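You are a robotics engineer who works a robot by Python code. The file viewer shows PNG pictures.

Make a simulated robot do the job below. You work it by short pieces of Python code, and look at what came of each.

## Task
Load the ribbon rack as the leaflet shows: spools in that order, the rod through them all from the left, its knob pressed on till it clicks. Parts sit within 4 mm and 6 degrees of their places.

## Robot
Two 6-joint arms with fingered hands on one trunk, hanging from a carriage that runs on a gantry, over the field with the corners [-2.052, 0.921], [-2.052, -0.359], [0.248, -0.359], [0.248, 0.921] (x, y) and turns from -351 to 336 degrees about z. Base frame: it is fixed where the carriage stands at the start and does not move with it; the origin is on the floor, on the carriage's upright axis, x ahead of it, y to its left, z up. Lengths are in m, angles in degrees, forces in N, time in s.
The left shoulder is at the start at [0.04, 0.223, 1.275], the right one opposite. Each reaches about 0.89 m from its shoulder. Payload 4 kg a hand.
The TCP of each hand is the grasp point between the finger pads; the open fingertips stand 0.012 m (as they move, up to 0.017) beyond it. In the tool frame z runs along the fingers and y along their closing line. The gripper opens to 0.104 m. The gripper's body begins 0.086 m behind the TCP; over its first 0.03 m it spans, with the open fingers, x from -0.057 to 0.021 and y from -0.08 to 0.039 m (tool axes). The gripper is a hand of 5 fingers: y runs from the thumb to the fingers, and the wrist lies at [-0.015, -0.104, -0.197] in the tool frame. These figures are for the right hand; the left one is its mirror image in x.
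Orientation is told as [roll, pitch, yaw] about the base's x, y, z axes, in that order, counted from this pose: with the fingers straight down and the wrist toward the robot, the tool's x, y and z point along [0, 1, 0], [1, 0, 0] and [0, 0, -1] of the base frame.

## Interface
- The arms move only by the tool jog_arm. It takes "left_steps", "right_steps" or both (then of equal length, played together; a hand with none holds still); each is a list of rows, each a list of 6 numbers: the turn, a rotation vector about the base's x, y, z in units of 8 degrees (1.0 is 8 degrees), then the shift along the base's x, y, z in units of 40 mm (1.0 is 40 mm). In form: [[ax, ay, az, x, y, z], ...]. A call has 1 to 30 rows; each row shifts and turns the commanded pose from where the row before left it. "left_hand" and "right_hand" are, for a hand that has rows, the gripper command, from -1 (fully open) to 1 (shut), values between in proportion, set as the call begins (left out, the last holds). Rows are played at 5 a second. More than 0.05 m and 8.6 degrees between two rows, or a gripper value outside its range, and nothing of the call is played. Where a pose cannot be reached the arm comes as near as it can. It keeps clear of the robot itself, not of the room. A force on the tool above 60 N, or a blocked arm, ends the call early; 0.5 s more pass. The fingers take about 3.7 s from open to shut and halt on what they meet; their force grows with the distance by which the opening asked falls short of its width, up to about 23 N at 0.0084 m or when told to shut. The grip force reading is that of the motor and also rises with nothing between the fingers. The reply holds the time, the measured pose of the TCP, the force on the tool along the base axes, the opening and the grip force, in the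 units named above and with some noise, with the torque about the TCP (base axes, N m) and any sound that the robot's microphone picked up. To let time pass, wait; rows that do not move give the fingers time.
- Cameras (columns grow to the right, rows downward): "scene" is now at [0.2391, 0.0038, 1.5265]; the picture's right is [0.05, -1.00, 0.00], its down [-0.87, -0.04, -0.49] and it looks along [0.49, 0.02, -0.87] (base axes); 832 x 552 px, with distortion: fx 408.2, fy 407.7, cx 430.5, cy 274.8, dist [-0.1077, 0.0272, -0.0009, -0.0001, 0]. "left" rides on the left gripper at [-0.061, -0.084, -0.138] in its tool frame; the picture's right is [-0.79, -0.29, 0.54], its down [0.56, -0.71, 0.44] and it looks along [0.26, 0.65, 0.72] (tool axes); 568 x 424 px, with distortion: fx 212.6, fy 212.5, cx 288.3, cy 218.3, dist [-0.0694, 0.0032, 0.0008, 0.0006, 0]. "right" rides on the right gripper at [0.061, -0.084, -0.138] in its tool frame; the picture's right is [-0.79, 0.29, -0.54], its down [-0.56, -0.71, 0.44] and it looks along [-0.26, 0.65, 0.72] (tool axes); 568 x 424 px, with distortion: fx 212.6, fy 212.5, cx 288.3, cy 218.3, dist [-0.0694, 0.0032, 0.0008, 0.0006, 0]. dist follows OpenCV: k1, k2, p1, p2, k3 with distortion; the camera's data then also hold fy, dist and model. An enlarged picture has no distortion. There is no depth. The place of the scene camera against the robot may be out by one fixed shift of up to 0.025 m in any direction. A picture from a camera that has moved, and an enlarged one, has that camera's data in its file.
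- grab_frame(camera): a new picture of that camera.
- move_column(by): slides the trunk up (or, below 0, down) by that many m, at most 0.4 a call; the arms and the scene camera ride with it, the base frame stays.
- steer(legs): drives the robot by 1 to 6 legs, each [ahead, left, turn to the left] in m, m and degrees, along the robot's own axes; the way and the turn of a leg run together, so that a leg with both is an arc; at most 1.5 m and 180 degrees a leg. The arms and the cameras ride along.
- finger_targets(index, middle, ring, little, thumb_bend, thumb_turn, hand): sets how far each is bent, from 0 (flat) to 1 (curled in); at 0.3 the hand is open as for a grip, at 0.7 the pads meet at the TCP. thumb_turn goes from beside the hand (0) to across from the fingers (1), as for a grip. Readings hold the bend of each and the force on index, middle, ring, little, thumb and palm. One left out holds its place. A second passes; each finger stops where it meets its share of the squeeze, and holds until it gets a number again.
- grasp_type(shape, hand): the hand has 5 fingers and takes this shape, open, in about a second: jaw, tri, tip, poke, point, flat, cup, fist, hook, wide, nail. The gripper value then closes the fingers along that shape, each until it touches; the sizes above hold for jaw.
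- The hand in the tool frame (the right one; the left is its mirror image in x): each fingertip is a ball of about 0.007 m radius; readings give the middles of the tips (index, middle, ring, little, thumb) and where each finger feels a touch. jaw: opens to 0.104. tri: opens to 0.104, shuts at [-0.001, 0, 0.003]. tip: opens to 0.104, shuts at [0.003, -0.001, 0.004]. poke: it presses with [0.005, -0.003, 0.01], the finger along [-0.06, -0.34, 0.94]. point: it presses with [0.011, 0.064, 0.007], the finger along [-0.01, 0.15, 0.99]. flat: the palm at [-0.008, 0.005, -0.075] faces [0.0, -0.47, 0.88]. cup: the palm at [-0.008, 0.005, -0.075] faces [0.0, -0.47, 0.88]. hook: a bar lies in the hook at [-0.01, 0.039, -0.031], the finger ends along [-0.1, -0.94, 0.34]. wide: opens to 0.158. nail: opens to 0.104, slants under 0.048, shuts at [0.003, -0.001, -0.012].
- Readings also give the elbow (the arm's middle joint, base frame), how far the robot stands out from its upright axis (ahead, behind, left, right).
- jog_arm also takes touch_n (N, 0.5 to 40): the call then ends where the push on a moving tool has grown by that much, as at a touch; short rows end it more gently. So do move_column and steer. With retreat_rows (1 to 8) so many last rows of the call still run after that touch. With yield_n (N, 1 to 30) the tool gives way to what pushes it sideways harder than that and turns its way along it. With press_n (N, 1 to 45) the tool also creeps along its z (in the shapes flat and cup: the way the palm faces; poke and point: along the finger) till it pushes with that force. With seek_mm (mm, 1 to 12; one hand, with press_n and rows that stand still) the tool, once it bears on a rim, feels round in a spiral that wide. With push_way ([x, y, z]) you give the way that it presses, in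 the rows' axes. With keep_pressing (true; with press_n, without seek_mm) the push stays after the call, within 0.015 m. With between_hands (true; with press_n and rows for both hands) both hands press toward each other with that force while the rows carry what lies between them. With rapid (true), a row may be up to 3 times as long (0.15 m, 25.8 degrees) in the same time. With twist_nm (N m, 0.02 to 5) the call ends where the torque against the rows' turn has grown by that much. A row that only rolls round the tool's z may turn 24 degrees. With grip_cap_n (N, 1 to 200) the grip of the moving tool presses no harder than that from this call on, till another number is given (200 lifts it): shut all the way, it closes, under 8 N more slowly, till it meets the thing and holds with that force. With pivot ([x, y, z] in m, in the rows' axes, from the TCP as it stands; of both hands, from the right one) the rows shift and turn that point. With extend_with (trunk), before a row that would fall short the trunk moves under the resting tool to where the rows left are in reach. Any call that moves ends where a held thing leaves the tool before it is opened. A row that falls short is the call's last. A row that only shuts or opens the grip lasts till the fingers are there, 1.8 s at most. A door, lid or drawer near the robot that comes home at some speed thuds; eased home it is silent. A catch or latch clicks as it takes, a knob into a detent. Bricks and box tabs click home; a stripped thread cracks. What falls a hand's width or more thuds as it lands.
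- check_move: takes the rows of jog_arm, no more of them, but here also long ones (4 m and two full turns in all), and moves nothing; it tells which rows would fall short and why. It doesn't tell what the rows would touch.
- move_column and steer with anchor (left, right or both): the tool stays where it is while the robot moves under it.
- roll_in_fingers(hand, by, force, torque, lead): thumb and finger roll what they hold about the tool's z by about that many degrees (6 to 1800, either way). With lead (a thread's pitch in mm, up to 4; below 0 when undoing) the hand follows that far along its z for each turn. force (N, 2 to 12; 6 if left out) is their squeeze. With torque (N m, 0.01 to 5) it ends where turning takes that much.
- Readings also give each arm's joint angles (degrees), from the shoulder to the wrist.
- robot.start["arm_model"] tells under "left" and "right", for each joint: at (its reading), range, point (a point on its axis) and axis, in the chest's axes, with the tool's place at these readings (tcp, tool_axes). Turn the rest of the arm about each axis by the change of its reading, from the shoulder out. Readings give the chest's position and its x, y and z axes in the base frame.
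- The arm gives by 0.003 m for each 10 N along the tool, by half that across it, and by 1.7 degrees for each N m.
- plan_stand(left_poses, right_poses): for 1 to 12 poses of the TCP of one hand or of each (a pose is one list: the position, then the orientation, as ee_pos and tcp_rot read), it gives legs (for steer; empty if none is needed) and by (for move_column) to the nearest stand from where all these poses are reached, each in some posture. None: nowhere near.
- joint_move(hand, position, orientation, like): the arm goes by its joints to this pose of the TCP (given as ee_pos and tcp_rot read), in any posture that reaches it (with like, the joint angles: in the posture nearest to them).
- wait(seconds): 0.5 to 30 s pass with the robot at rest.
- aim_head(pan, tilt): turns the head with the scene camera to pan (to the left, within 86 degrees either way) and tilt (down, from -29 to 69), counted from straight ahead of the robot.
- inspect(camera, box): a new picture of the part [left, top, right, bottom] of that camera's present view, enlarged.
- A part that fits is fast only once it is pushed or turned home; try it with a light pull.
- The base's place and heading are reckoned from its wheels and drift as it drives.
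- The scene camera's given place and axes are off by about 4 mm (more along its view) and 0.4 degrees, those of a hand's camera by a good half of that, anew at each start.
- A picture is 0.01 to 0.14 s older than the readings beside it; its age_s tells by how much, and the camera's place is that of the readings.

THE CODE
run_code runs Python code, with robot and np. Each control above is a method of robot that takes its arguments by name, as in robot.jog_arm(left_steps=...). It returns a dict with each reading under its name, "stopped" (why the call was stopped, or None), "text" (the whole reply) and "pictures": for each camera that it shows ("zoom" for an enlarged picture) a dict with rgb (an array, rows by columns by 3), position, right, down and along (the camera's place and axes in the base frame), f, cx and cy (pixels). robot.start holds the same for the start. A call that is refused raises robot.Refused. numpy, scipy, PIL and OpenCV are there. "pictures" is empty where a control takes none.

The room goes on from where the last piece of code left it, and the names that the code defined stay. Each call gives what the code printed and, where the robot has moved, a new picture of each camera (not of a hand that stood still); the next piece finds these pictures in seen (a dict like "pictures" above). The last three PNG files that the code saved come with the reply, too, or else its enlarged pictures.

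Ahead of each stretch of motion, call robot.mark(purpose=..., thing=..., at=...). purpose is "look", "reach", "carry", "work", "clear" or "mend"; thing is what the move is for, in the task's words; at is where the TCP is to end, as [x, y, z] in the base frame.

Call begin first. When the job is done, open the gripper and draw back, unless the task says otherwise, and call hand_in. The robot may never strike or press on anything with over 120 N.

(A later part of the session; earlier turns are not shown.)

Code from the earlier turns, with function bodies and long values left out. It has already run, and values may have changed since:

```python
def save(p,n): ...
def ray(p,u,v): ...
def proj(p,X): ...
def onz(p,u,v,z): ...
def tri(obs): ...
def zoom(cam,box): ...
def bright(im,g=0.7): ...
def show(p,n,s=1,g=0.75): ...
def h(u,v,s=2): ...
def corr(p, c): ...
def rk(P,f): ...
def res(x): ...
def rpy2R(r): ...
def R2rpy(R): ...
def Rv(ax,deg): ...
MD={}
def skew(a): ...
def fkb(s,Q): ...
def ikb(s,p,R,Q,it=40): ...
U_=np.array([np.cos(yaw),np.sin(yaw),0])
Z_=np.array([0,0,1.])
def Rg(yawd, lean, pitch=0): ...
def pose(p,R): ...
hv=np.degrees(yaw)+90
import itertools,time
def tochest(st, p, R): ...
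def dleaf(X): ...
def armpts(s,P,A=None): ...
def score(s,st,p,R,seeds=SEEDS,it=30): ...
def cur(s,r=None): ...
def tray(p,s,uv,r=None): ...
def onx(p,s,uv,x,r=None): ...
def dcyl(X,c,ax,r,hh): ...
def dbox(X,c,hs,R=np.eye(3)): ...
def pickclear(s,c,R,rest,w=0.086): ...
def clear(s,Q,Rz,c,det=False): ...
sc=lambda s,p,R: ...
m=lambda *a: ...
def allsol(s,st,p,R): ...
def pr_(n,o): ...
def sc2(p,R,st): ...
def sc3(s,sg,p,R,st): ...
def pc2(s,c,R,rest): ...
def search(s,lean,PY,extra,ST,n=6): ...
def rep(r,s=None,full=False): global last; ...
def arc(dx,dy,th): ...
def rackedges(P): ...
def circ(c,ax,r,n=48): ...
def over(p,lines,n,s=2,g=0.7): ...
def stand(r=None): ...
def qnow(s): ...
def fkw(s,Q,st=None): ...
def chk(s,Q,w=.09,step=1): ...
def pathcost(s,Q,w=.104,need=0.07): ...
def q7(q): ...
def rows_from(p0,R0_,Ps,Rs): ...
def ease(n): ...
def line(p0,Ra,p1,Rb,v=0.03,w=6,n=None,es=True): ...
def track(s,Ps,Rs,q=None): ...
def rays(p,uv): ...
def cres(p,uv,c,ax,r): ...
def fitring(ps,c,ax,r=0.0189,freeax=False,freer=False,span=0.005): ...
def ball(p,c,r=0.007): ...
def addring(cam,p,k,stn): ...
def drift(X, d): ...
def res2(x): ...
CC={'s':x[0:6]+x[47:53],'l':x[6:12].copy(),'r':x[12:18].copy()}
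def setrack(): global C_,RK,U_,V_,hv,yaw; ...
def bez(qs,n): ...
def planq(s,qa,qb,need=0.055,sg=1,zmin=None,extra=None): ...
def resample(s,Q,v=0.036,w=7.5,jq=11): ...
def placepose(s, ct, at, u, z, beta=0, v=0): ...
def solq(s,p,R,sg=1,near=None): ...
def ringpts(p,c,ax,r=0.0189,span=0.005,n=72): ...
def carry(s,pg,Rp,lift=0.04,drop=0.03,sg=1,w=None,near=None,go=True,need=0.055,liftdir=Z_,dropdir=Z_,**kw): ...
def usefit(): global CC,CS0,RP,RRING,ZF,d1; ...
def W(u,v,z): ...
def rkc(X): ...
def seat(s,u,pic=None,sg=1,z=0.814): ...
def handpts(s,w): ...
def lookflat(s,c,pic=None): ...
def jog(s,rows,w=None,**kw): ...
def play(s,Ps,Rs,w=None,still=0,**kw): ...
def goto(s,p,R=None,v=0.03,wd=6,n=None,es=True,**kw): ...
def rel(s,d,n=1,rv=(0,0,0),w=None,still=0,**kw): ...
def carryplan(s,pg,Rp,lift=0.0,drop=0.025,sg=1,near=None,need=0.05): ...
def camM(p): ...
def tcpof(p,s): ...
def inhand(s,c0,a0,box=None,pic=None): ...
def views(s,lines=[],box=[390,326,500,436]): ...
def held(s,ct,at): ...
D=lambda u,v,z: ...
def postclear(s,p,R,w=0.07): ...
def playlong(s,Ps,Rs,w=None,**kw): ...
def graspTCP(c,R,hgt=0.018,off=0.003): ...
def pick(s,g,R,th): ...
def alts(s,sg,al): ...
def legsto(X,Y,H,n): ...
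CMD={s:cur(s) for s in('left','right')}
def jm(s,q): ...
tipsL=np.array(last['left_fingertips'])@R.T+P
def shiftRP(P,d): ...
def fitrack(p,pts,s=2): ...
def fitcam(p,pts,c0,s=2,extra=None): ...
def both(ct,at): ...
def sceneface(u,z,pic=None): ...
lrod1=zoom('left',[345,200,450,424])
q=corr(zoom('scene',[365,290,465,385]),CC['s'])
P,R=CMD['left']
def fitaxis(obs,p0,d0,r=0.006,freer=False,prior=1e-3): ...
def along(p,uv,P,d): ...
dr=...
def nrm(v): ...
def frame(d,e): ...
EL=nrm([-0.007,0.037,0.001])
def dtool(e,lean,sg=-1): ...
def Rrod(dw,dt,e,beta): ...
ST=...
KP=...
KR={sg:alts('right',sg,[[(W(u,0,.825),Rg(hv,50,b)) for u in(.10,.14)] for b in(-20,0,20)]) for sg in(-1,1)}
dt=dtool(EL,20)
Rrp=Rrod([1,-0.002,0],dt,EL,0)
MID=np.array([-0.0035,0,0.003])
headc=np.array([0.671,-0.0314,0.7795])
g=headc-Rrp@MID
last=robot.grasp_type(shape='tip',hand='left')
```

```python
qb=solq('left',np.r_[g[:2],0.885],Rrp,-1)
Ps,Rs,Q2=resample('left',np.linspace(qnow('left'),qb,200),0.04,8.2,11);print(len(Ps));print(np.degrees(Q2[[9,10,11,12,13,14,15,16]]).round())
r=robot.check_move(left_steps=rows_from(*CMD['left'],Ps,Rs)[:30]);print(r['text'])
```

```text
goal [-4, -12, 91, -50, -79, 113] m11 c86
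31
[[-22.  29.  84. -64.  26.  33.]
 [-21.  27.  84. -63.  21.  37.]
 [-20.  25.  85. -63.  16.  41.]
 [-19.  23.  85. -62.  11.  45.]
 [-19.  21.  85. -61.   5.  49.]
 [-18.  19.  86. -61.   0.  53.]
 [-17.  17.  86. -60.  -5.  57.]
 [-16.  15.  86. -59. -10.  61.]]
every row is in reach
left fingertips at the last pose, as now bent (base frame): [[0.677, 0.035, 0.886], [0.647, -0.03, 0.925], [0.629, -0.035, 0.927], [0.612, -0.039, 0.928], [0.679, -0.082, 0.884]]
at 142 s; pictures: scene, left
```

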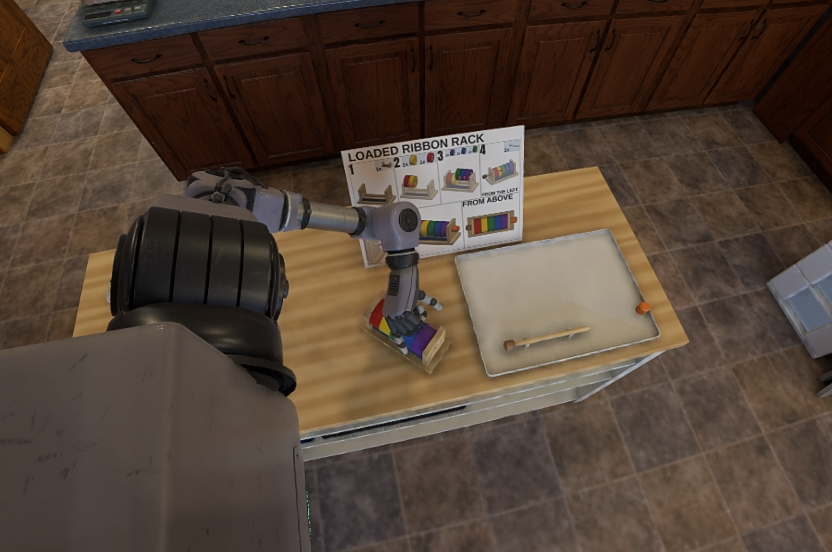

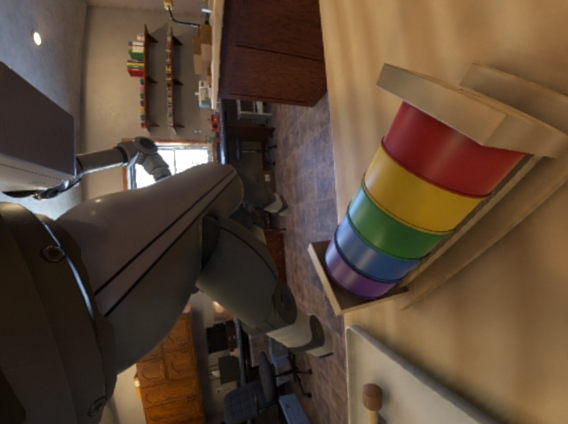

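```python
qm=np.radians([-25,36,93,-66,38,22]);chk('left',np.r_[np.linspace(qnow('left'),qm,5),np.linspace(qm,qb,8)],.104)
Ps,Rs,Q2=resample('left',np.linspace(qnow('left'),qm,100),0.04,8.2,11)
robot.mark(purpose='reach',thing='rod',at=[float(v) for v in g])
play('left',Ps,Rs,w=0.046)
jm('left',qb)
goto('left',g+[0,0,0.026],Rrp,n=6);print(last['left_fingertips'])
def rodlines(hc,d):
    return [circ(hc-0.009*d,d,.0125),circ(hc+0.009*d,d,.0125),circ(hc+0.1905*d,d,.0059),circ(hc+0.2005*d,d,.0025),circ(hc+0.1*d,d,.0059)]
l8=zoom('left',[240,190,568,400]);q=corr(l8,CC['l']);P,R=tcpof(l8,'left');tipsL=np.array(last['left_fingertips'])@R.T+P
over(q,rodlines(headc,dr)+[ball(q,t) for t in tipsL[[0,4]]],'a.png')
l9=zoom('left',[255,205,365,315]);q=corr(l9,CC['l']);over(q,rodlines(headc,dr)+[ball(q,t) for t in tipsL[[0,4]]],'c.png')
q=corr(zoom('scene',[470,300,600,380]),CC['s']);over(q,rodlines(headc,dr)+[ball(q,t) for t in tipsL[[0,4]]],'b.png')
```

```text
0 [0.476 0.012 0.887] [-31  49  80 -71  77  -5] tab,rack,leaf,body [162 116 103 247] hand leaf 123 low 0.871
1 [ 0.523 -0.005  0.89 ] [-30  46  83 -69  67   2] tab,rack,leaf,body [159 104 126 240] hand leaf 148 low 0.871
2 [ 0.569 -0.019  0.901] [-28  42  87 -68  58   8] tab,rack,leaf,body [159 100 150 233] hand leaf 176 low 0.882
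3 [ 0.612 -0.028  0.918] [-27  39  90 -67  48  15] tab,rack,leaf,body [162 100 176 226] hand leaf 206 low 0.902
4 [ 0.65  -0.032  0.942] [-25  36  93 -66  38  22] tab,rack,leaf,body [167 104 202 219] hand leaf 239 low 0.927
5 [ 0.65  -0.032  0.942] [-25  36  93 -66  38  22] tab,rack,leaf,body [167 104 202 219] hand leaf 239 low 0.927
6 [ 0.694 -0.01   0.946] [-22  29  93 -64  21  35] tab,rack,leaf,body [156  91 226 201] hand leaf 247 low 0.92
7 [0.721 0.013 0.947] [-19  22  93 -62   5  48] tab,rack,leaf,body [148  83 256 183] hand leaf 239 low 0.909
8 [0.732 0.031 0.941] [-16  16  92 -59 -12  61] tab,rack,leaf,body [146  82 280 164] hand leaf 241 low 0.898
9 [0.73  0.039 0.929] [-13   9  92 -57 -29  74] tab,rack,leaf,body [149  99 284 145] hand leaf 237 low 0.887
10 [0.716 0.032 0.912] [-10   2  92 -55 -46  87] tab,rack,leaf,body [158 127 296 126] hand leaf 212 low 0.88
11 [0.695 0.009 0.896] [ -7  -5  92 -53 -62 100] tab,rack,leaf,body [175 156 319 106] hand leaf 211 low 0.876
12 [ 0.667 -0.032  0.885] [ -4 -12  91 -50 -79 113] tab,rack,leaf,body [201 192 354  85] hand leaf 238 low 0.869
t 144.3 stopped None
left ee_pos=[0.6514, -0.0323, 0.9437] tcp_rot=[53.9, -5.1, -89.3] force=[-0.7, -0.4, -0.7] moment=[0.02, 0.0, 0.01] grip_width=0.0421 finger forces=[0.0, 0.1, 0.0, 0.0, 0.0, 0.0] joint angles=[-25.2, 36.3, 0.0, 93.6, -66.2, 37.6, 22.5]
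   left joints allow a turn about the tool's z of: [110.0, -90.0]
   lag mm [ 1.2 -0.5  1.9] deg [ 0.2 -0.   0. ]
Traceback (most recent call last):
  File "code73", line 6, in <module>
    jm('left',qb)
    ~~^^^^^^^^^^^
  File "code56", line 3, in jm
    p,R=fkw(s,q);r=rep(robot.joint_move(hand=s,position=[float(v) for v in p[0]],orientation=[float(v) for v in R2rpy(R[0])],like=q7(q)),s);CMD[s]=(p[0],R[0]) if r['stopped'] is None else cur(s)
                       ~~~~~~~~~~~~~~~~^^^^^^^^^^^^^^^^^^^^^^^^^^^^^^^^^^^^^^^^^^^^^^^^^^^^^^^^^^^^^^^^^^^^^^^^^^^^^^^^^^^^^^^^^^^^^^^^^
Refused: it found no way there; nothing moved
at 144 s; pictures: scene, left
```

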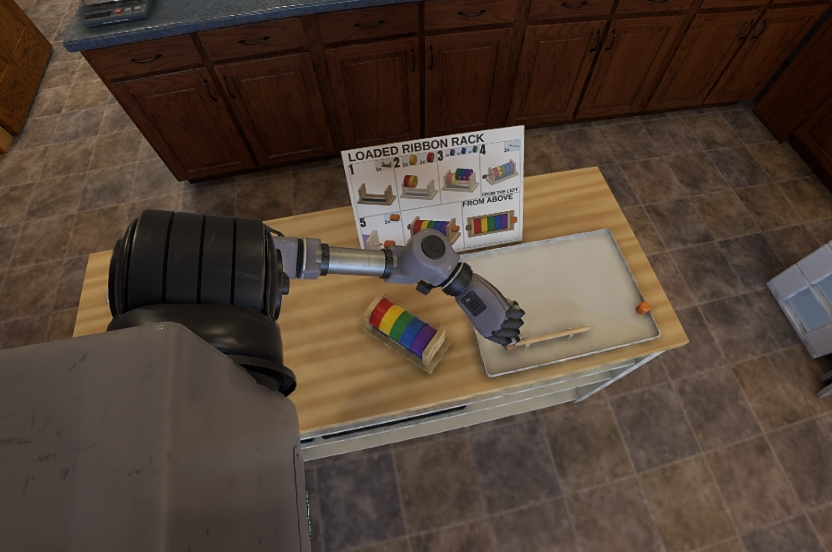

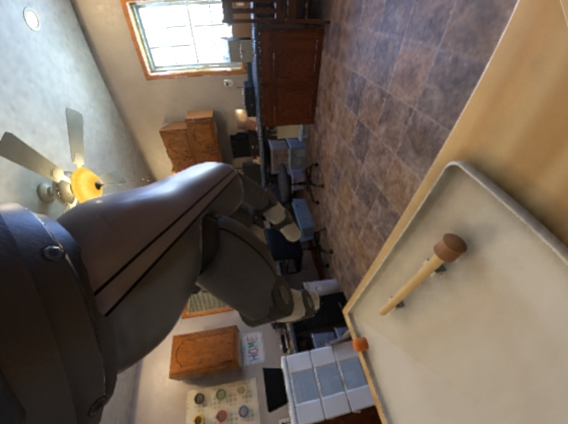

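```python
lr2=zoom('left',[340,220,480,360])
for q1 in(-20,-4,10):
    qa=qnow('right');q_1=np.radians([q1,8,85,-90,70,15]);q_2=np.radians([q1,-22,85,-90,70,15])
    Q=np.r_[np.linspace(qa,q_1,13)[1:],np.linspace(q_1,q_2,16)[1:]];p_,R_=fkw('right',Q)
    print(q1,robot.check_move(right_steps=rows_from(*CMD['right'],p_,R_))['text'][:420])
```

```text
-20 right hand would fall short: row 22, 23, 24, 25, 26, 27 (row 22: the arm would meet the robot's body; short by 0.008 m and 1.0 degrees; the last pose is in reach with the trunk moved by 0.2 m; with extend_with the robot looks for a place from which the rows are in reach)
right fingertips at the last pose, as now bent (base frame): [[0.592, -0.201, 1.03], [0.603, -0.209, 1.043], [0.583, -0.289, 1.032], [0.588, -0.302,
-4 right hand would fall short: row 22, 23, 24, 25, 26, 27 (row 22: the arm would meet the robot's body; short by 0.005 m and 1.0 degrees; the last pose is in reach with the trunk moved by -0.55 m; with extend_with the robot looks for a place from which the rows are in reach)
right fingertips at the last pose, as now bent (base frame): [[0.685, -0.202, 1.129], [0.692, -0.211, 1.145], [0.676, -0.29, 1.129], [0.677, -0.30
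10 right hand would fall short: row 22, 23, 24, 25, 26, 27 (row 22: the arm would meet the robot's body; short by 0.006 m and 1.0 degrees; the last pose is in reach with the trunk moved by -0.4 m; with extend_with the robot looks for a place from which the rows are in reach)
right fingertips at the last pose, as now bent (base frame): [[0.741, -0.203, 1.234], [0.744, -0.211, 1.251], [0.732, -0.291, 1.232], [0.73, -0.304
at 144 s; pictures: scene, 206_zoom.png
```

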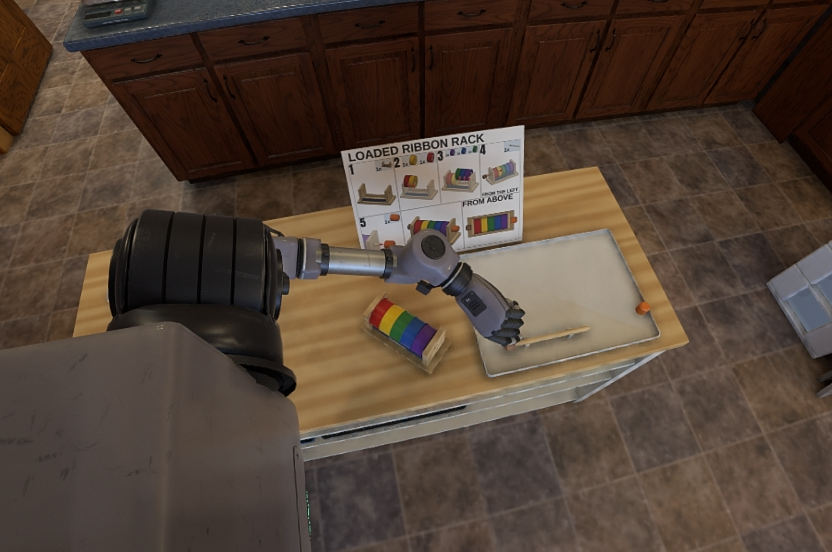

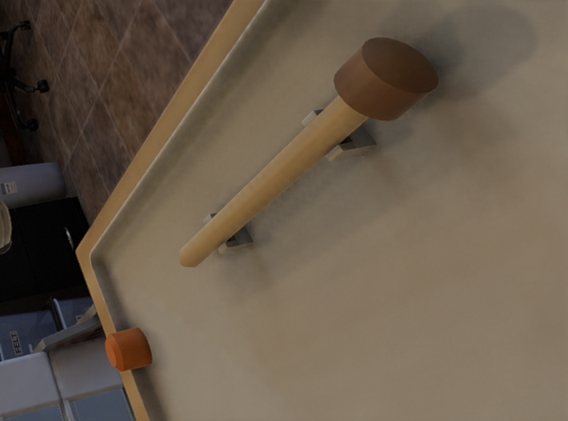

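```python
for s in MD:MD[s]['rg'][1,0]=np.radians(-11)
ST=np.array(list(itertools.product([0.2,0.243],np.arange(-0.355,-0.15,0.025),np.arange(35,76,4),[-0.06,-0.03,0,0.03,0.06,0.1])),float)
KP={sg:alts('right',sg,[[(np.array([1.021,-.015,z]),Rg(y,-40)) for z in(.782,.83)] for y in(70,90,110)]) for sg in(-1,1)}
KR={sg:alts('right',sg,[[(W(u,0,.825),Rg(hv,50,b)) for u in(.10,.14)] for b in(-35,-20,0,20)]) for sg in(-1,1)}
for ln in(20,35):
 dt=dtool(EL,ln)
 RI={sg:alts('left',sg,[[(W(u,0,.827),Rrod(U_,dt,EL,b)) for u in(-.3,-.19,-.095)] for b in(-10,0,10,20,30)]) for sg in(-1,1)}
 for sl in(-1,1):
  for sr in(1,):
    tot=np.min([RI[sl].max(1),KP[sr].max(1),KR[sr].max(1)],0);print(ln,sl,sr)
    for i in np.argsort(-tot)[:4]:print(ST[i],round(tot[i],1),*[a[i].round().astype(int).tolist() for a in(RI[sl],KP[sr],KR[sr])])
 for b in(-20,-12):
    for z in(.782,.87):pr_((ln,b,z),allsol('left',stand(),np.array([.667,-.031,z]),Rrod([1,0,0],dt,EL,b)))
```

```text
20 -1 1
[ 0.243 -0.355 51.    -0.03 ] 8.0 [6, 7, 8, 9, 6] [-99, 11, -99] [8, 7, 0, -99]
[ 0.243 -0.355 51.    -0.06 ] 7.8 [6, 7, 8, 9, 4] [-49, 14, 7] [8, 7, 4, -99]
[ 0.243 -0.355 55.    -0.03 ] 6.2 [1, 1, 2, 4, 6] [-47, 17, 3] [13, 12, 5, 3]
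[ 0.243 -0.33  47.    -0.03 ] 5.9 [8, 8, 9, 6, -8] [-99, 12, -99] [6, 5, -99, -99]
20 1 1
[ 0.243 -0.355 63.    -0.03 ] 17.7 [-99, -99, -99, 2, 18] [-53, 20, 27] [24, 23, 19, 10]
[ 0.243 -0.305 59.     0.   ] 16.4 [-99, -99, -99, 1, 16] [-49, 17, 24] [24, 23, 5, 8]
[ 0.243 -0.33  63.    -0.03 ] 15.9 [-99, -99, -99, 2, 16] [-55, 21, 30] [27, 25, 20, 10]
[ 0.243 -0.33  59.     0.   ] 15.1 [-99, -99, -99, 0, 18] [-47, 15, 15] [21, 19, 5, 6]
   (20, -20, 0.782) [-2, -2, 80, -21, -70, 116] m9 c109
   (20, -20, 0.87) [-3, -3, 98, -21, -85, 110] m8 c113
   (20, -12, 0.782) [-2, -5, 77, -34, -68, 120] m6 c106 | [-3, 11, 87, 164, 76, -66] m0 c107
   (20, -12, 0.87) [-3, -7, 95, -33, -82, 110] m4 c101
35 -1 1
[ 0.243 -0.33  55.    -0.03 ] 16.0 [9, 10, 12, 14, 16] [-50, 20, 19] [16, 15, 6, 5]
[ 0.243 -0.33  55.    -0.06 ] 15.3 [9, 10, 12, 14, 15] [-55, 19, 30] [16, 16, 12, 6]
[ 0.243 -0.355 59.    -0.03 ] 14.6 [6, 8, 10, 12, 15] [-50, 19, 19] [18, 17, 12, 6]
[ 0.243 -0.355 59.    -0.06 ] 14.3 [6, 7, 9, 12, 14] [-56, 19, 30] [19, 18, 15, 5]
35 1 1
[ 0.243 -0.23  55.     0.03 ] 17.9 [-99, -99, -99, 18, 9] [-46, 15, 22] [28, 18, -59, 10]
[ 0.2   -0.205 43.    -0.03 ] 17.0 [17, -99, -99, -99, 4] [0, 20, -99] [24, 18, -78, 17]
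[ 0.243 -0.28  59.     0.03 ] 17.0 [-99, -99, 1, 19, 9] [-45, 13, 17] [26, 23, -99, 8]
[ 0.243 -0.255 59.     0.03 ] 17.0 [-99, -99, 1, 17, 9] [-46, 13, 24] [29, 22, -56, 9]
   (35, -20, 0.782) [-9, -3, 82, -28, -54, 130] m8 c95
   (35, -20, 0.87) [-11, -4, 101, -25, -69, 121] m7 c109
   (35, -12, 0.782) [-8, -5, 78, -41, -53, 135] m6 c92 | [-9, 10, 91, 159, 62, -54] m5 c92
   (35, -12, 0.87) [-11, -8, 98, -37, -66, 122] m3 c98 | [-11, 14, 109, 164, 77, -58] m0 c154
at 144 s; pictures: none, as the robot has not moved
```

```python
dt=dtool(EL,32);Rrp=Rrod([1,-0.002,0],dt,EL,-12);g=headc-Rrp@MID
qb=solq('left',np.r_[g[:2]+[0,0.012],0.87],Rrod([1,0,0],dt,EL,-17),-1)
robot.mark(purpose='reach',thing='rod',at=[float(v) for v in g])
jm('left',qb)
goto('left',g+[0,0,0.026],Rrp,n=5);print(last['left_fingertips'])
def rodlines(hc,d):
    return [circ(hc-0.009*d,d,.0125),circ(hc+0.009*d,d,.0125),circ(hc+0.1905*d,d,.0059),circ(hc+0.2005*d,d,.0025),circ(hc+0.1*d,d,.0059)]
l8=zoom('left',[260,170,520,340]);q=corr(l8,CC['l']);P,R=tcpof(l8,'left');tipsL=np.array(last['left_fingertips'])@R.T+P
over(q,rodlines(headc,dr)+[ball(q,t) for t in tipsL[[0,4]]],'a.png')
l9=zoom('left',[255,205,365,315]);q=corr(l9,CC['l']);over(q,rodlines(headc,dr)+[ball(q,t) for t in tipsL[[0,4]]],'c.png')
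q=corr(zoom('scene',[470,300,600,380]),CC['s']);over(q,rodlines(headc,dr)+[ball(q,t) for t in tipsL[[0,4]]],'b.png')
```

```text
goal [-10, -3, 100, -26, -72, 119] m8 c111
t 147.3 stopped None
left ee_pos=[0.6659, -0.0196, 0.8695] tcp_rot=[-28.7, 21.2, 100.5] force=[-0.6, 0.4, -0.2] moment=[0.01, -0.03, -0.01] grip_width=0.0421 finger forces=[0.0, 0.1, 0.0, 0.1, 0.1, 0.0] joint angles=[-9.8, -3.3, 0.0, 100.1, -26.5, -71.7, 118.8]
t 148.8 stopped None
left ee_pos=[0.6668, -0.0331, 0.8072] tcp_rot=[-29.8, 16.4, 100.1] force=[-0.1, -0.3, 0.0] moment=[0.0, 0.05, -0.01] grip_width=0.0421 finger forces=[0.1, 0.0, 0.0, 0.0, 0.1, 0.0] joint angles=[-8.7, -6.0, 0.0, 84.3, -38.0, -59.4, 128.0]
   left joints allow a turn about the tool's z of: [70.0, -70.0]
   lag mm [ 0.3 -1.1  0.9] deg [-0.2 -0.2 -0. ]
[[-0.0082, 0.029, 0.0051], [0.0103, -0.0043, -0.0475], [0.0267, -0.0073, -0.0551], [0.0422, -0.0082, -0.0606], [-0.0001, -0.0311, 0.0041]]
at 149 s; pictures: scene, left, a.png, c.png, b.png
```

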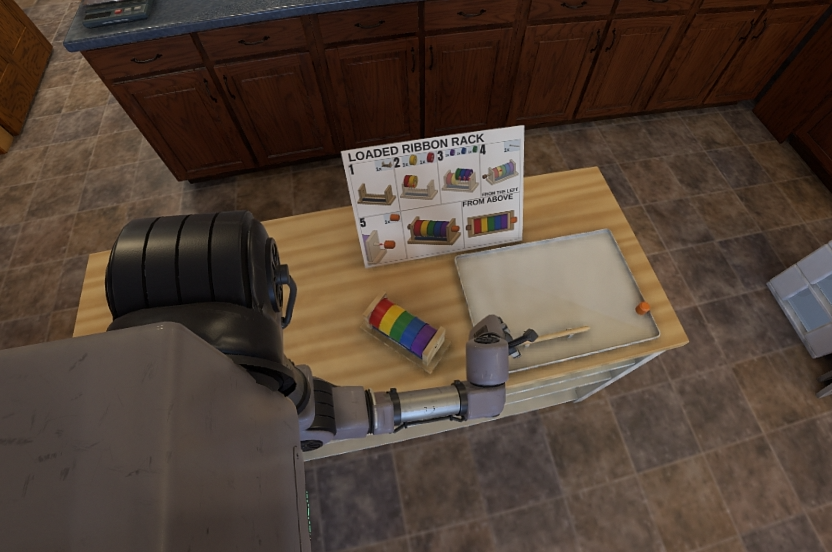

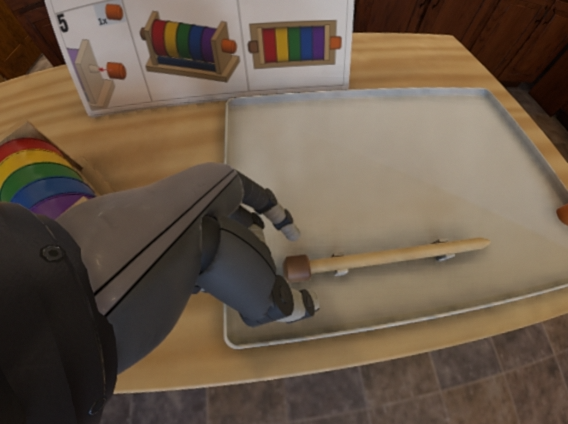

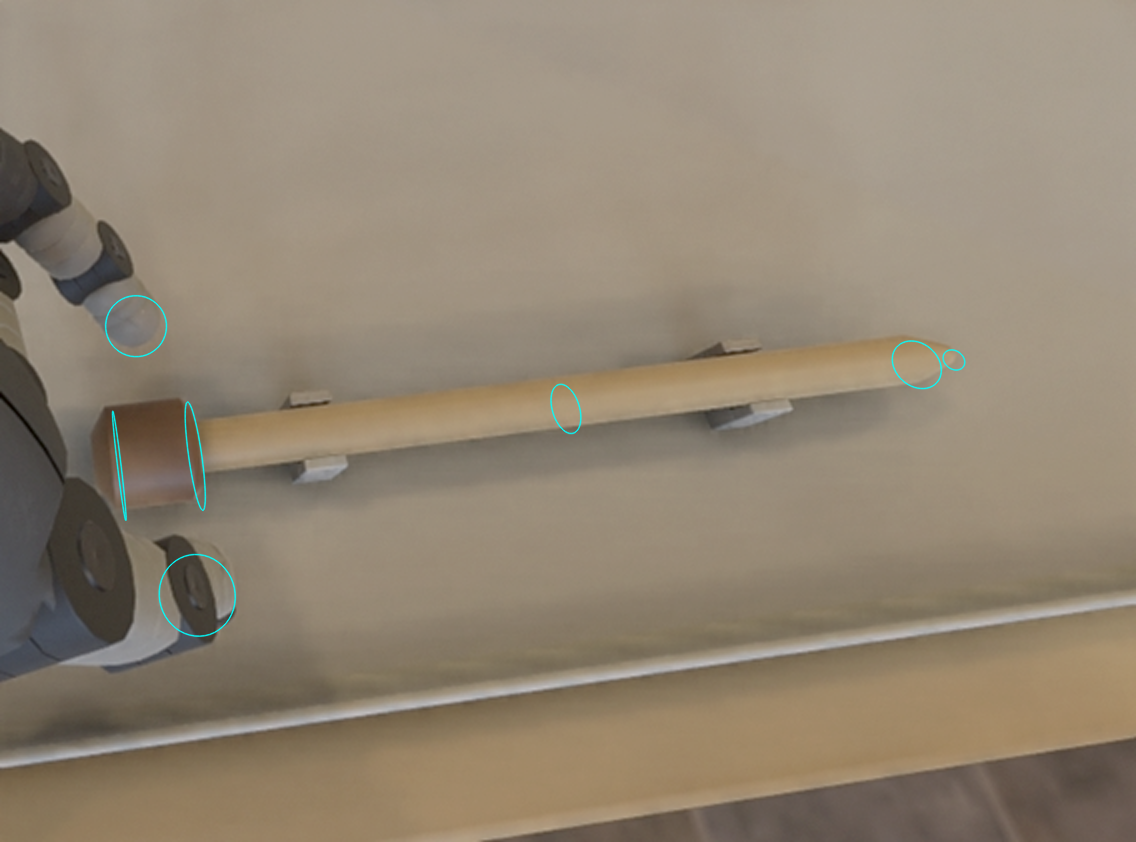

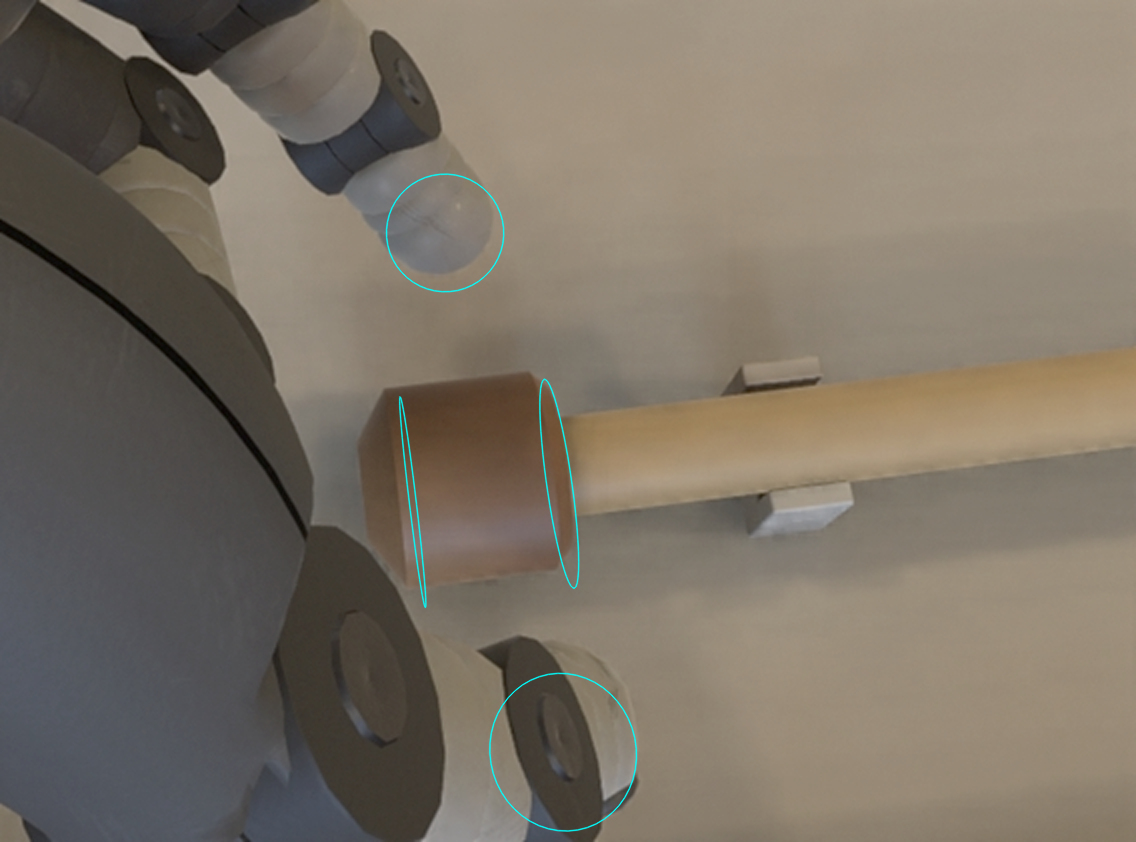

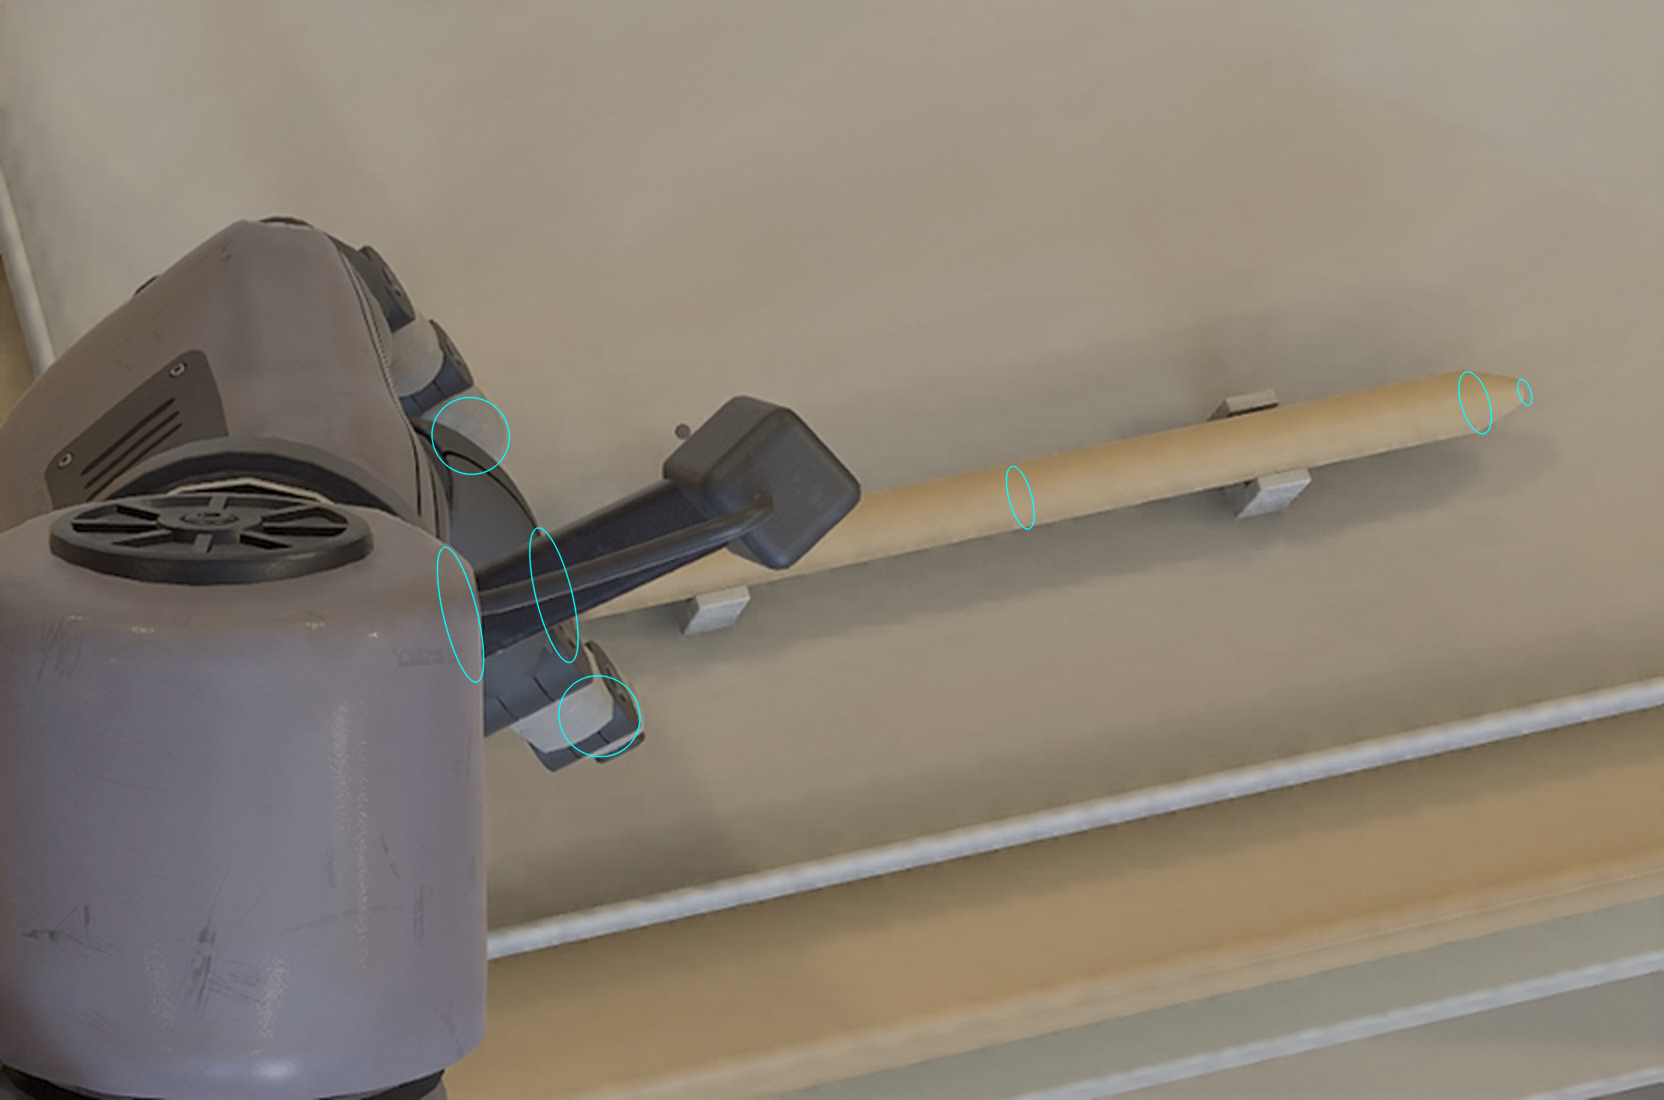

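```python
q9=corr(l9,CC['l']);q8=corr(l8,CC['l']);q2=corr(lr2,CC['l']);q1=corr(lrod1,CC['l'])
print(fitaxis([(q9,h(*uv)) for uv in[(600,414),(1100,352),(620,511),(1100,451)]]+[(q8,h(*uv)) for uv in[(870,339),(890,388)]]+[(q1,h(*uv)) for uv in[(589,760),(484,85),(670,775),(521,80)]],np.array([.68,-.032,.777]),[1,0,0],freer=True))
MID=np.array([-0.0037,-0.0005,0.004]);headc=np.array([0.6697,-0.0312,0.779]);g=headc-Rrp@MID
goto('left',g,Rrp,n=5,touch_n=3)
rel('left',[0,0,0],w=0.0,grip_cap_n=16);print(last['left_fingertips'])
def rodpics():
    a=zoom('left',[260,150,540,340]);b=zoom('left',[255,205,365,315]);show(a,'a.png',2);show(b,'c.png',2);return a,b
la0,lb0=rodpics()
```

```text
(array([ 0.68  , -0.0303,  0.7821]), array([ 1.    , -0.0031, -0.0001]), np.float64(0.005805218971226145), array([ 0.  ,  0.13,  0.04,  0.06,  0.27,  0.3 , -0.18, -0.22, -0.17, -0.23]))
t 150.3 stopped None
left ee_pos=[0.6633, -0.0306, 0.7807] tcp_rot=[-29.9, 16.3, 100.1] force=[0.0, -0.7, 1.0] moment=[0.06, 0.01, 0.02] grip_width=0.0423 finger forces=[1.4, 0.0, 0.0, 0.0, 0.0, 0.0] joint angles=[-7.9, -5.2, 0.0, 78.3, -39.4, -55.2, 131.9]
   left_touch: [[-0.0039, 0.0306, 0.0127], -, -, -, -]
   left joints allow a turn about the tool's z of: [70.0, -70.0]
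   lag mm [-1.1  0.6  0.3] deg [-0.1 -0.3  0. ]
t 152.0 stopped None
left ee_pos=[0.6646, -0.0317, 0.7796] tcp_rot=[-29.9, 16.2, 100.3] force=[-0.5, 0.2, -0.1] moment=[-0.01, 0.02, 0.08] grip_width=0.0177 finger forces=[15.5, 0.1, 0.0, 0.0, 14.8, 0.0] joint angles=[-7.8, -5.3, 0.0, 78.0, -39.4, -55.3, 132.0]
   left_mean force: [0.01, 0.43, 0.37]
   left_touch: [[-0.0061, 0.0121, 0.004], -, -, -, [0.0001, -0.011, 0.0022]]
   right_mean force: [-0.02, -0.08, -0.11]
   left joints allow a turn about the tool's z of: [70.0, -70.0]
   lag mm [ 0.2 -0.5 -0.8] deg [ 0.  -0.3  0.2]
[[-0.0078, 0.0141, 0.0045], [0.0104, -0.0032, -0.053], [0.0266, -0.0072, -0.0608], [0.0415, -0.0089, -0.0665], [0.0013, -0.0168, 0.0033]]
at 152 s; pictures: scene, left, a.png, c.png
```

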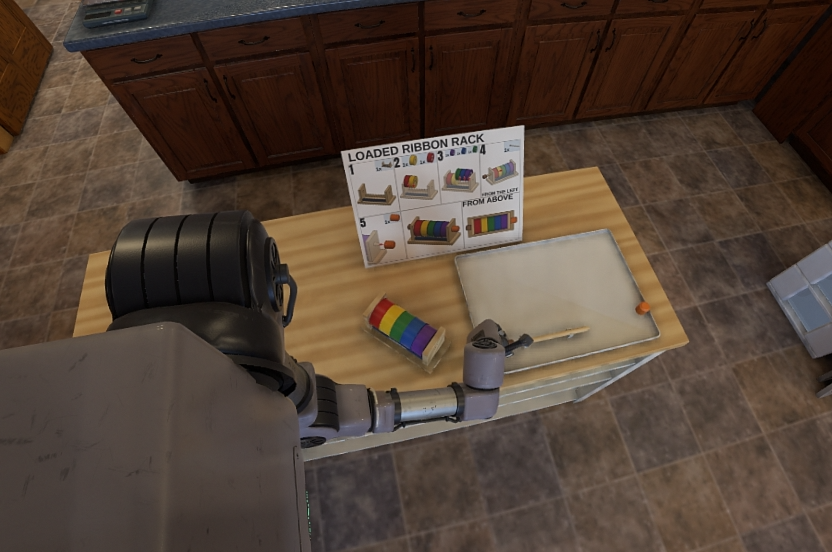

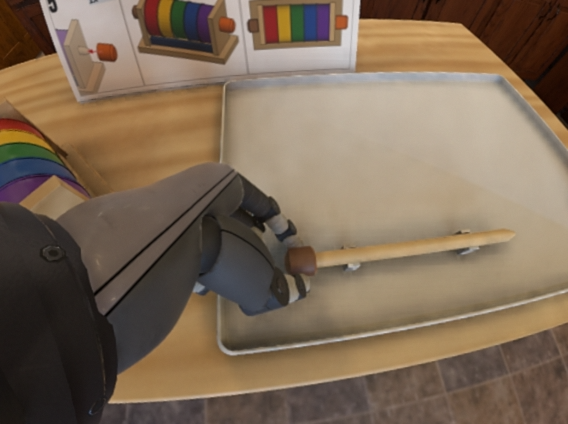

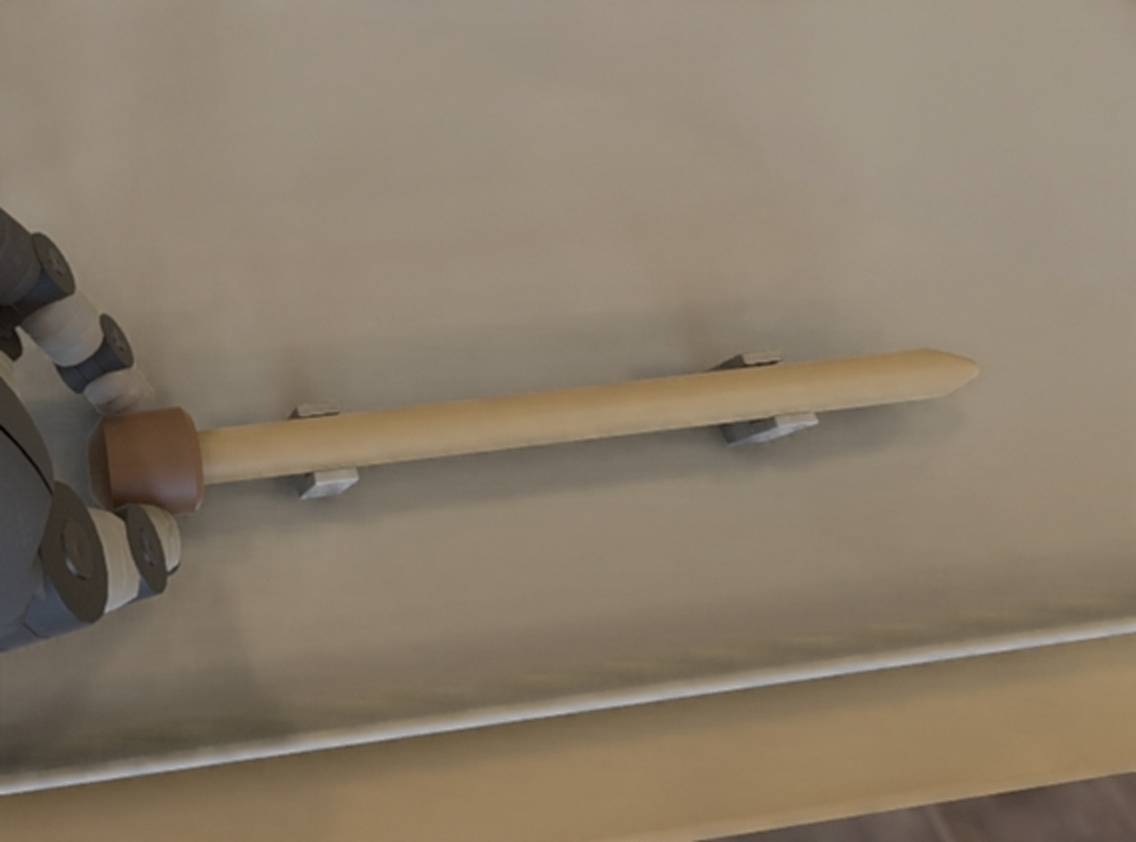

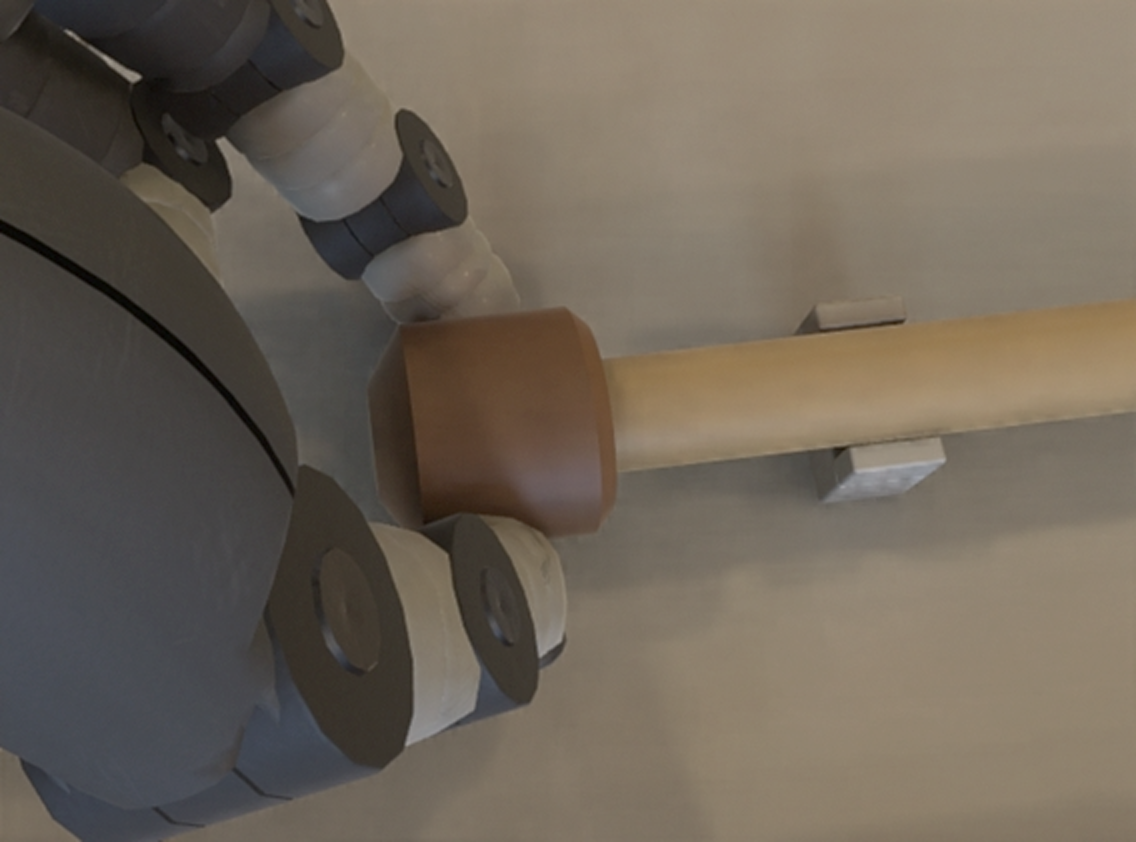

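```python
import inspect as _i, time
print(stand())
for s in ('left','right'):
    print(s, cur(s)[0], R2rpy(cur(s)[1]), qnow(s))
import types
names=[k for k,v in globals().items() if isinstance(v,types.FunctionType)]
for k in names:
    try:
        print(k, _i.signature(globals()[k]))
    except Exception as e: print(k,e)
```

```text
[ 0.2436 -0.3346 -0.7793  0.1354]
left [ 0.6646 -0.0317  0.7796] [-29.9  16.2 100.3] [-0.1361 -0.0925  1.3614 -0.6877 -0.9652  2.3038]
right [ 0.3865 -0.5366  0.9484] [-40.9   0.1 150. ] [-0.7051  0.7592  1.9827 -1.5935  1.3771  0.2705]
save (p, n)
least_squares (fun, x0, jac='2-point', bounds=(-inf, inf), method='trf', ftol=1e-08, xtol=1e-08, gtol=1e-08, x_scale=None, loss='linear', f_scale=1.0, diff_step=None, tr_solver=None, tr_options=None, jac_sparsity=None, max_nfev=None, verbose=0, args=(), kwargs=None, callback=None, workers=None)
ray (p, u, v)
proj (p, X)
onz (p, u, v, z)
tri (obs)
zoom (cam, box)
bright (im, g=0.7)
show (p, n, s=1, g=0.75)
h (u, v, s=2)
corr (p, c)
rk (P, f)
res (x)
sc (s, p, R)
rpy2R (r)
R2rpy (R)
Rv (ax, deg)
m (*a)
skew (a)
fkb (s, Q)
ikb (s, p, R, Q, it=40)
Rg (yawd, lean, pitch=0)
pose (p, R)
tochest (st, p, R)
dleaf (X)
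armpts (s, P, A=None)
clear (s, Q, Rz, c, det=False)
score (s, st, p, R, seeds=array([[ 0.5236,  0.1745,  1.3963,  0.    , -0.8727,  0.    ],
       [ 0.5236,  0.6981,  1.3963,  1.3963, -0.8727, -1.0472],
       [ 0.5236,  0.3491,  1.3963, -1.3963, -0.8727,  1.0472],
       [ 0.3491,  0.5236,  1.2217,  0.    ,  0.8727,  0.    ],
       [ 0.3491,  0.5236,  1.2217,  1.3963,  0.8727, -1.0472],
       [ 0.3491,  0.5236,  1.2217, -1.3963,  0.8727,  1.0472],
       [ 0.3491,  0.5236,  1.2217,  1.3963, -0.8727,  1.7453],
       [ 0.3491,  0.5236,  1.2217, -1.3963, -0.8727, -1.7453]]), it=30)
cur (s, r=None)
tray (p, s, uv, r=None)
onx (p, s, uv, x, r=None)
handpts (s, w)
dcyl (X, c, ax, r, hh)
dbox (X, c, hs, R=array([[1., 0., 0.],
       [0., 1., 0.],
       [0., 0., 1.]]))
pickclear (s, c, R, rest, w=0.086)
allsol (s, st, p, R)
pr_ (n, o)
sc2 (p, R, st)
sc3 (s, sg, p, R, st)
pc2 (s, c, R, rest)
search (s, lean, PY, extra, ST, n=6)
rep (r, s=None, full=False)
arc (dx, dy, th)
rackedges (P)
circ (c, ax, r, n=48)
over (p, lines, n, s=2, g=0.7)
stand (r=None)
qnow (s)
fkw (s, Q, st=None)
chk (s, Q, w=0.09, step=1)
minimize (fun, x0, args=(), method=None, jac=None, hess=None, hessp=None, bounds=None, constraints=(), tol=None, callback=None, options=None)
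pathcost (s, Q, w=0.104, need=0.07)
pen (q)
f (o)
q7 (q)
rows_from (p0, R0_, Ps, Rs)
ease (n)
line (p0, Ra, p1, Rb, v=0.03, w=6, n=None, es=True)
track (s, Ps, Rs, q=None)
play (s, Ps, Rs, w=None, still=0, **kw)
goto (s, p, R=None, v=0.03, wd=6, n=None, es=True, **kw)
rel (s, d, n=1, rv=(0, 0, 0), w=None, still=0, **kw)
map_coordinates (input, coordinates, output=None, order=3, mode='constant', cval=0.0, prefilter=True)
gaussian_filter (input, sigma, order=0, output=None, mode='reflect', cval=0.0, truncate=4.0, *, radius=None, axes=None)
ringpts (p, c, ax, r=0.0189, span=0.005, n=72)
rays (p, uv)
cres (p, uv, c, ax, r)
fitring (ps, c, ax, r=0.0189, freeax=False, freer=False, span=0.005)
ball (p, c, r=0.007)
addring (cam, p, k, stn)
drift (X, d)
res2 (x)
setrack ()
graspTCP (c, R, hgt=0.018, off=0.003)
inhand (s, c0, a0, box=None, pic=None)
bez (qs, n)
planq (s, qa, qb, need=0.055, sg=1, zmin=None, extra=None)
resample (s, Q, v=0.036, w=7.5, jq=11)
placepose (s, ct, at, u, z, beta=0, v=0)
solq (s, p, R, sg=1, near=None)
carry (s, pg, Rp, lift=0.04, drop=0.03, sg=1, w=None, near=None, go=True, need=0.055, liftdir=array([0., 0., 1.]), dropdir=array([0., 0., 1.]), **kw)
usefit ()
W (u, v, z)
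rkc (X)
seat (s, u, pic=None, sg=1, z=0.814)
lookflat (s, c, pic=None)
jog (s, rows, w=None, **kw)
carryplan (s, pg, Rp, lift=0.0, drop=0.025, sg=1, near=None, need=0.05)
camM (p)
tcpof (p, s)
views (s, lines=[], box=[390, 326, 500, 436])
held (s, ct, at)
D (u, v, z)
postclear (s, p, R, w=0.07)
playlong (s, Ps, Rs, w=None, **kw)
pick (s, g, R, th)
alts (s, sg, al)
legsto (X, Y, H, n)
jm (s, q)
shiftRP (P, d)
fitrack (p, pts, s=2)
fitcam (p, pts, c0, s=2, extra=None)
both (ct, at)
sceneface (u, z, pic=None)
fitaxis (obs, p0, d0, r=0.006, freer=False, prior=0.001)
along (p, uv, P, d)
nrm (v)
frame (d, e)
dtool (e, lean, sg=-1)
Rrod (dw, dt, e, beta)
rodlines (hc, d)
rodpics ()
at 152 s; pictures: none, as the robot has not moved
```

```python
ps=robot.grab_frame(camera='scene')['pictures']['scene'];show(ps,'a.png',2)
pl=robot.grab_frame(camera='left')['pictures']['left'];show(pl,'b.png',2)
pr=robot.grab_frame(camera='right')['pictures']['right'];show(pr,'c.png',2)
print(EL,dt,MID,CC, np.degrees(MD['left']['rg']),np.degrees(MD['right']['rg']))
print(last['text'])
```

```text
[-0.1858  0.9822  0.0265] [-0.8307 -0.1715  0.5297] [-0.0037 -0.0005  0.004 ] {'s': array([ 0.005 ,  0.0049, -0.0235, -0.0015,  0.0025, -0.0115]), 'l': array([-0.0005, -0.0032, -0.0004, -0.0034, -0.0007,  0.0001]), 'r': array([ 0.002 , -0.0011,  0.0023,  0.0027, -0.0047, -0.0049])} [[ -66.  170.]
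 [ -11.  147.]
 [   2.  144.]
 [-164.  164.]
 [-115.  115.]
 [-172.  172.]] [[ -66.  170.]
 [ -11.  147.]
 [   2.  144.]
 [-164.  164.]
 [-115.  115.]
 [-172.  172.]]
time: 152.0
left_ee_pos: [0.6646, -0.0317, 0.7796]
left_tcp_rot: [-29.9, 16.2, 100.3]
left_force: [-0.5, 0.2, -0.1]
left_mean force: [0.01, 0.43, 0.37]
left_moment: [-0.01, 0.02, 0.08]
left_grip_width: 0.0177
left_gripper_force: 16.2
left_shape: tip
left_bend: [0.63, 0.97, 0.99, 0.99, 0.64, 1.0]
left_finger forces: [15.5, 0.1, 0.0, 0.0, 14.8, 0.0]
left_fingertips: [[-0.0078, 0.0141, 0.0045], [0.0104, -0.0032, -0.053], [0.0266, -0.0072, -0.0608], [0.0415, -0.0089, -0.0665], [0.0013, -0.0168, 0.0033]]
left_touch: [[-0.0061, 0.0121, 0.004], -, -, -, [0.0001, -0.011, 0.0022]]
left_joint angles: [-7.8, -5.3, 0.0, 78.0, -39.4, -55.3, 132.0]
left_elbow: [0.2687, -0.1427, 1.0689]
right_ee_pos: [0.3865, -0.5366, 0.9484]
right_tcp_rot: [-40.9, 0.1, 150.0]
right_force: [0.4, 0.8, -0.1]
right_mean force: [-0.02, -0.08, -0.11]
right_moment: [0.02, 0.03, 0.03]
right_grip_width: 0.0853
right_gripper_force: 0.1
right_shape: tri
right_bend: [0.38, 0.38, 0.95, 0.96, 0.37, 0.98]
right_finger forces: [0.0, 0.1, 0.0, 0.0, 0.1, 0.0]
right_fingertips: [[0.0093, 0.049, 0.0046], [-0.01, 0.0491, 0.0044], [-0.0262, -0.0069, -0.055], [-0.0422, -0.0091, -0.0619], [0.0004, -0.0497, 0.0028]]
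right_joint angles: [-40.4, 43.5, 0.0, 113.6, -91.3, 78.9, 15.5]
right_elbow: [0.1388, -0.795, 1.2002]
left joints allow a turn about the tool's z of: [70.0, -70.0]
trunk travel left (down, up): [-0.583, 0.217]
robot x, y, heading: [0.2422, -0.3299, -0.9]
stands out: [0.431, 0.173, 0.362, 0.536]
chest position: [0.2436, -0.3346, 1.4098]
chest axes: [[0.9999, -0.0136, 0.0], [0.0136, 0.9999, 0.0001], [0.0, -0.0001, 1.0]]
head pan, tilt: [78.1, 61.9]
at 152 s; pictures: a.png, b.png, c.png
```

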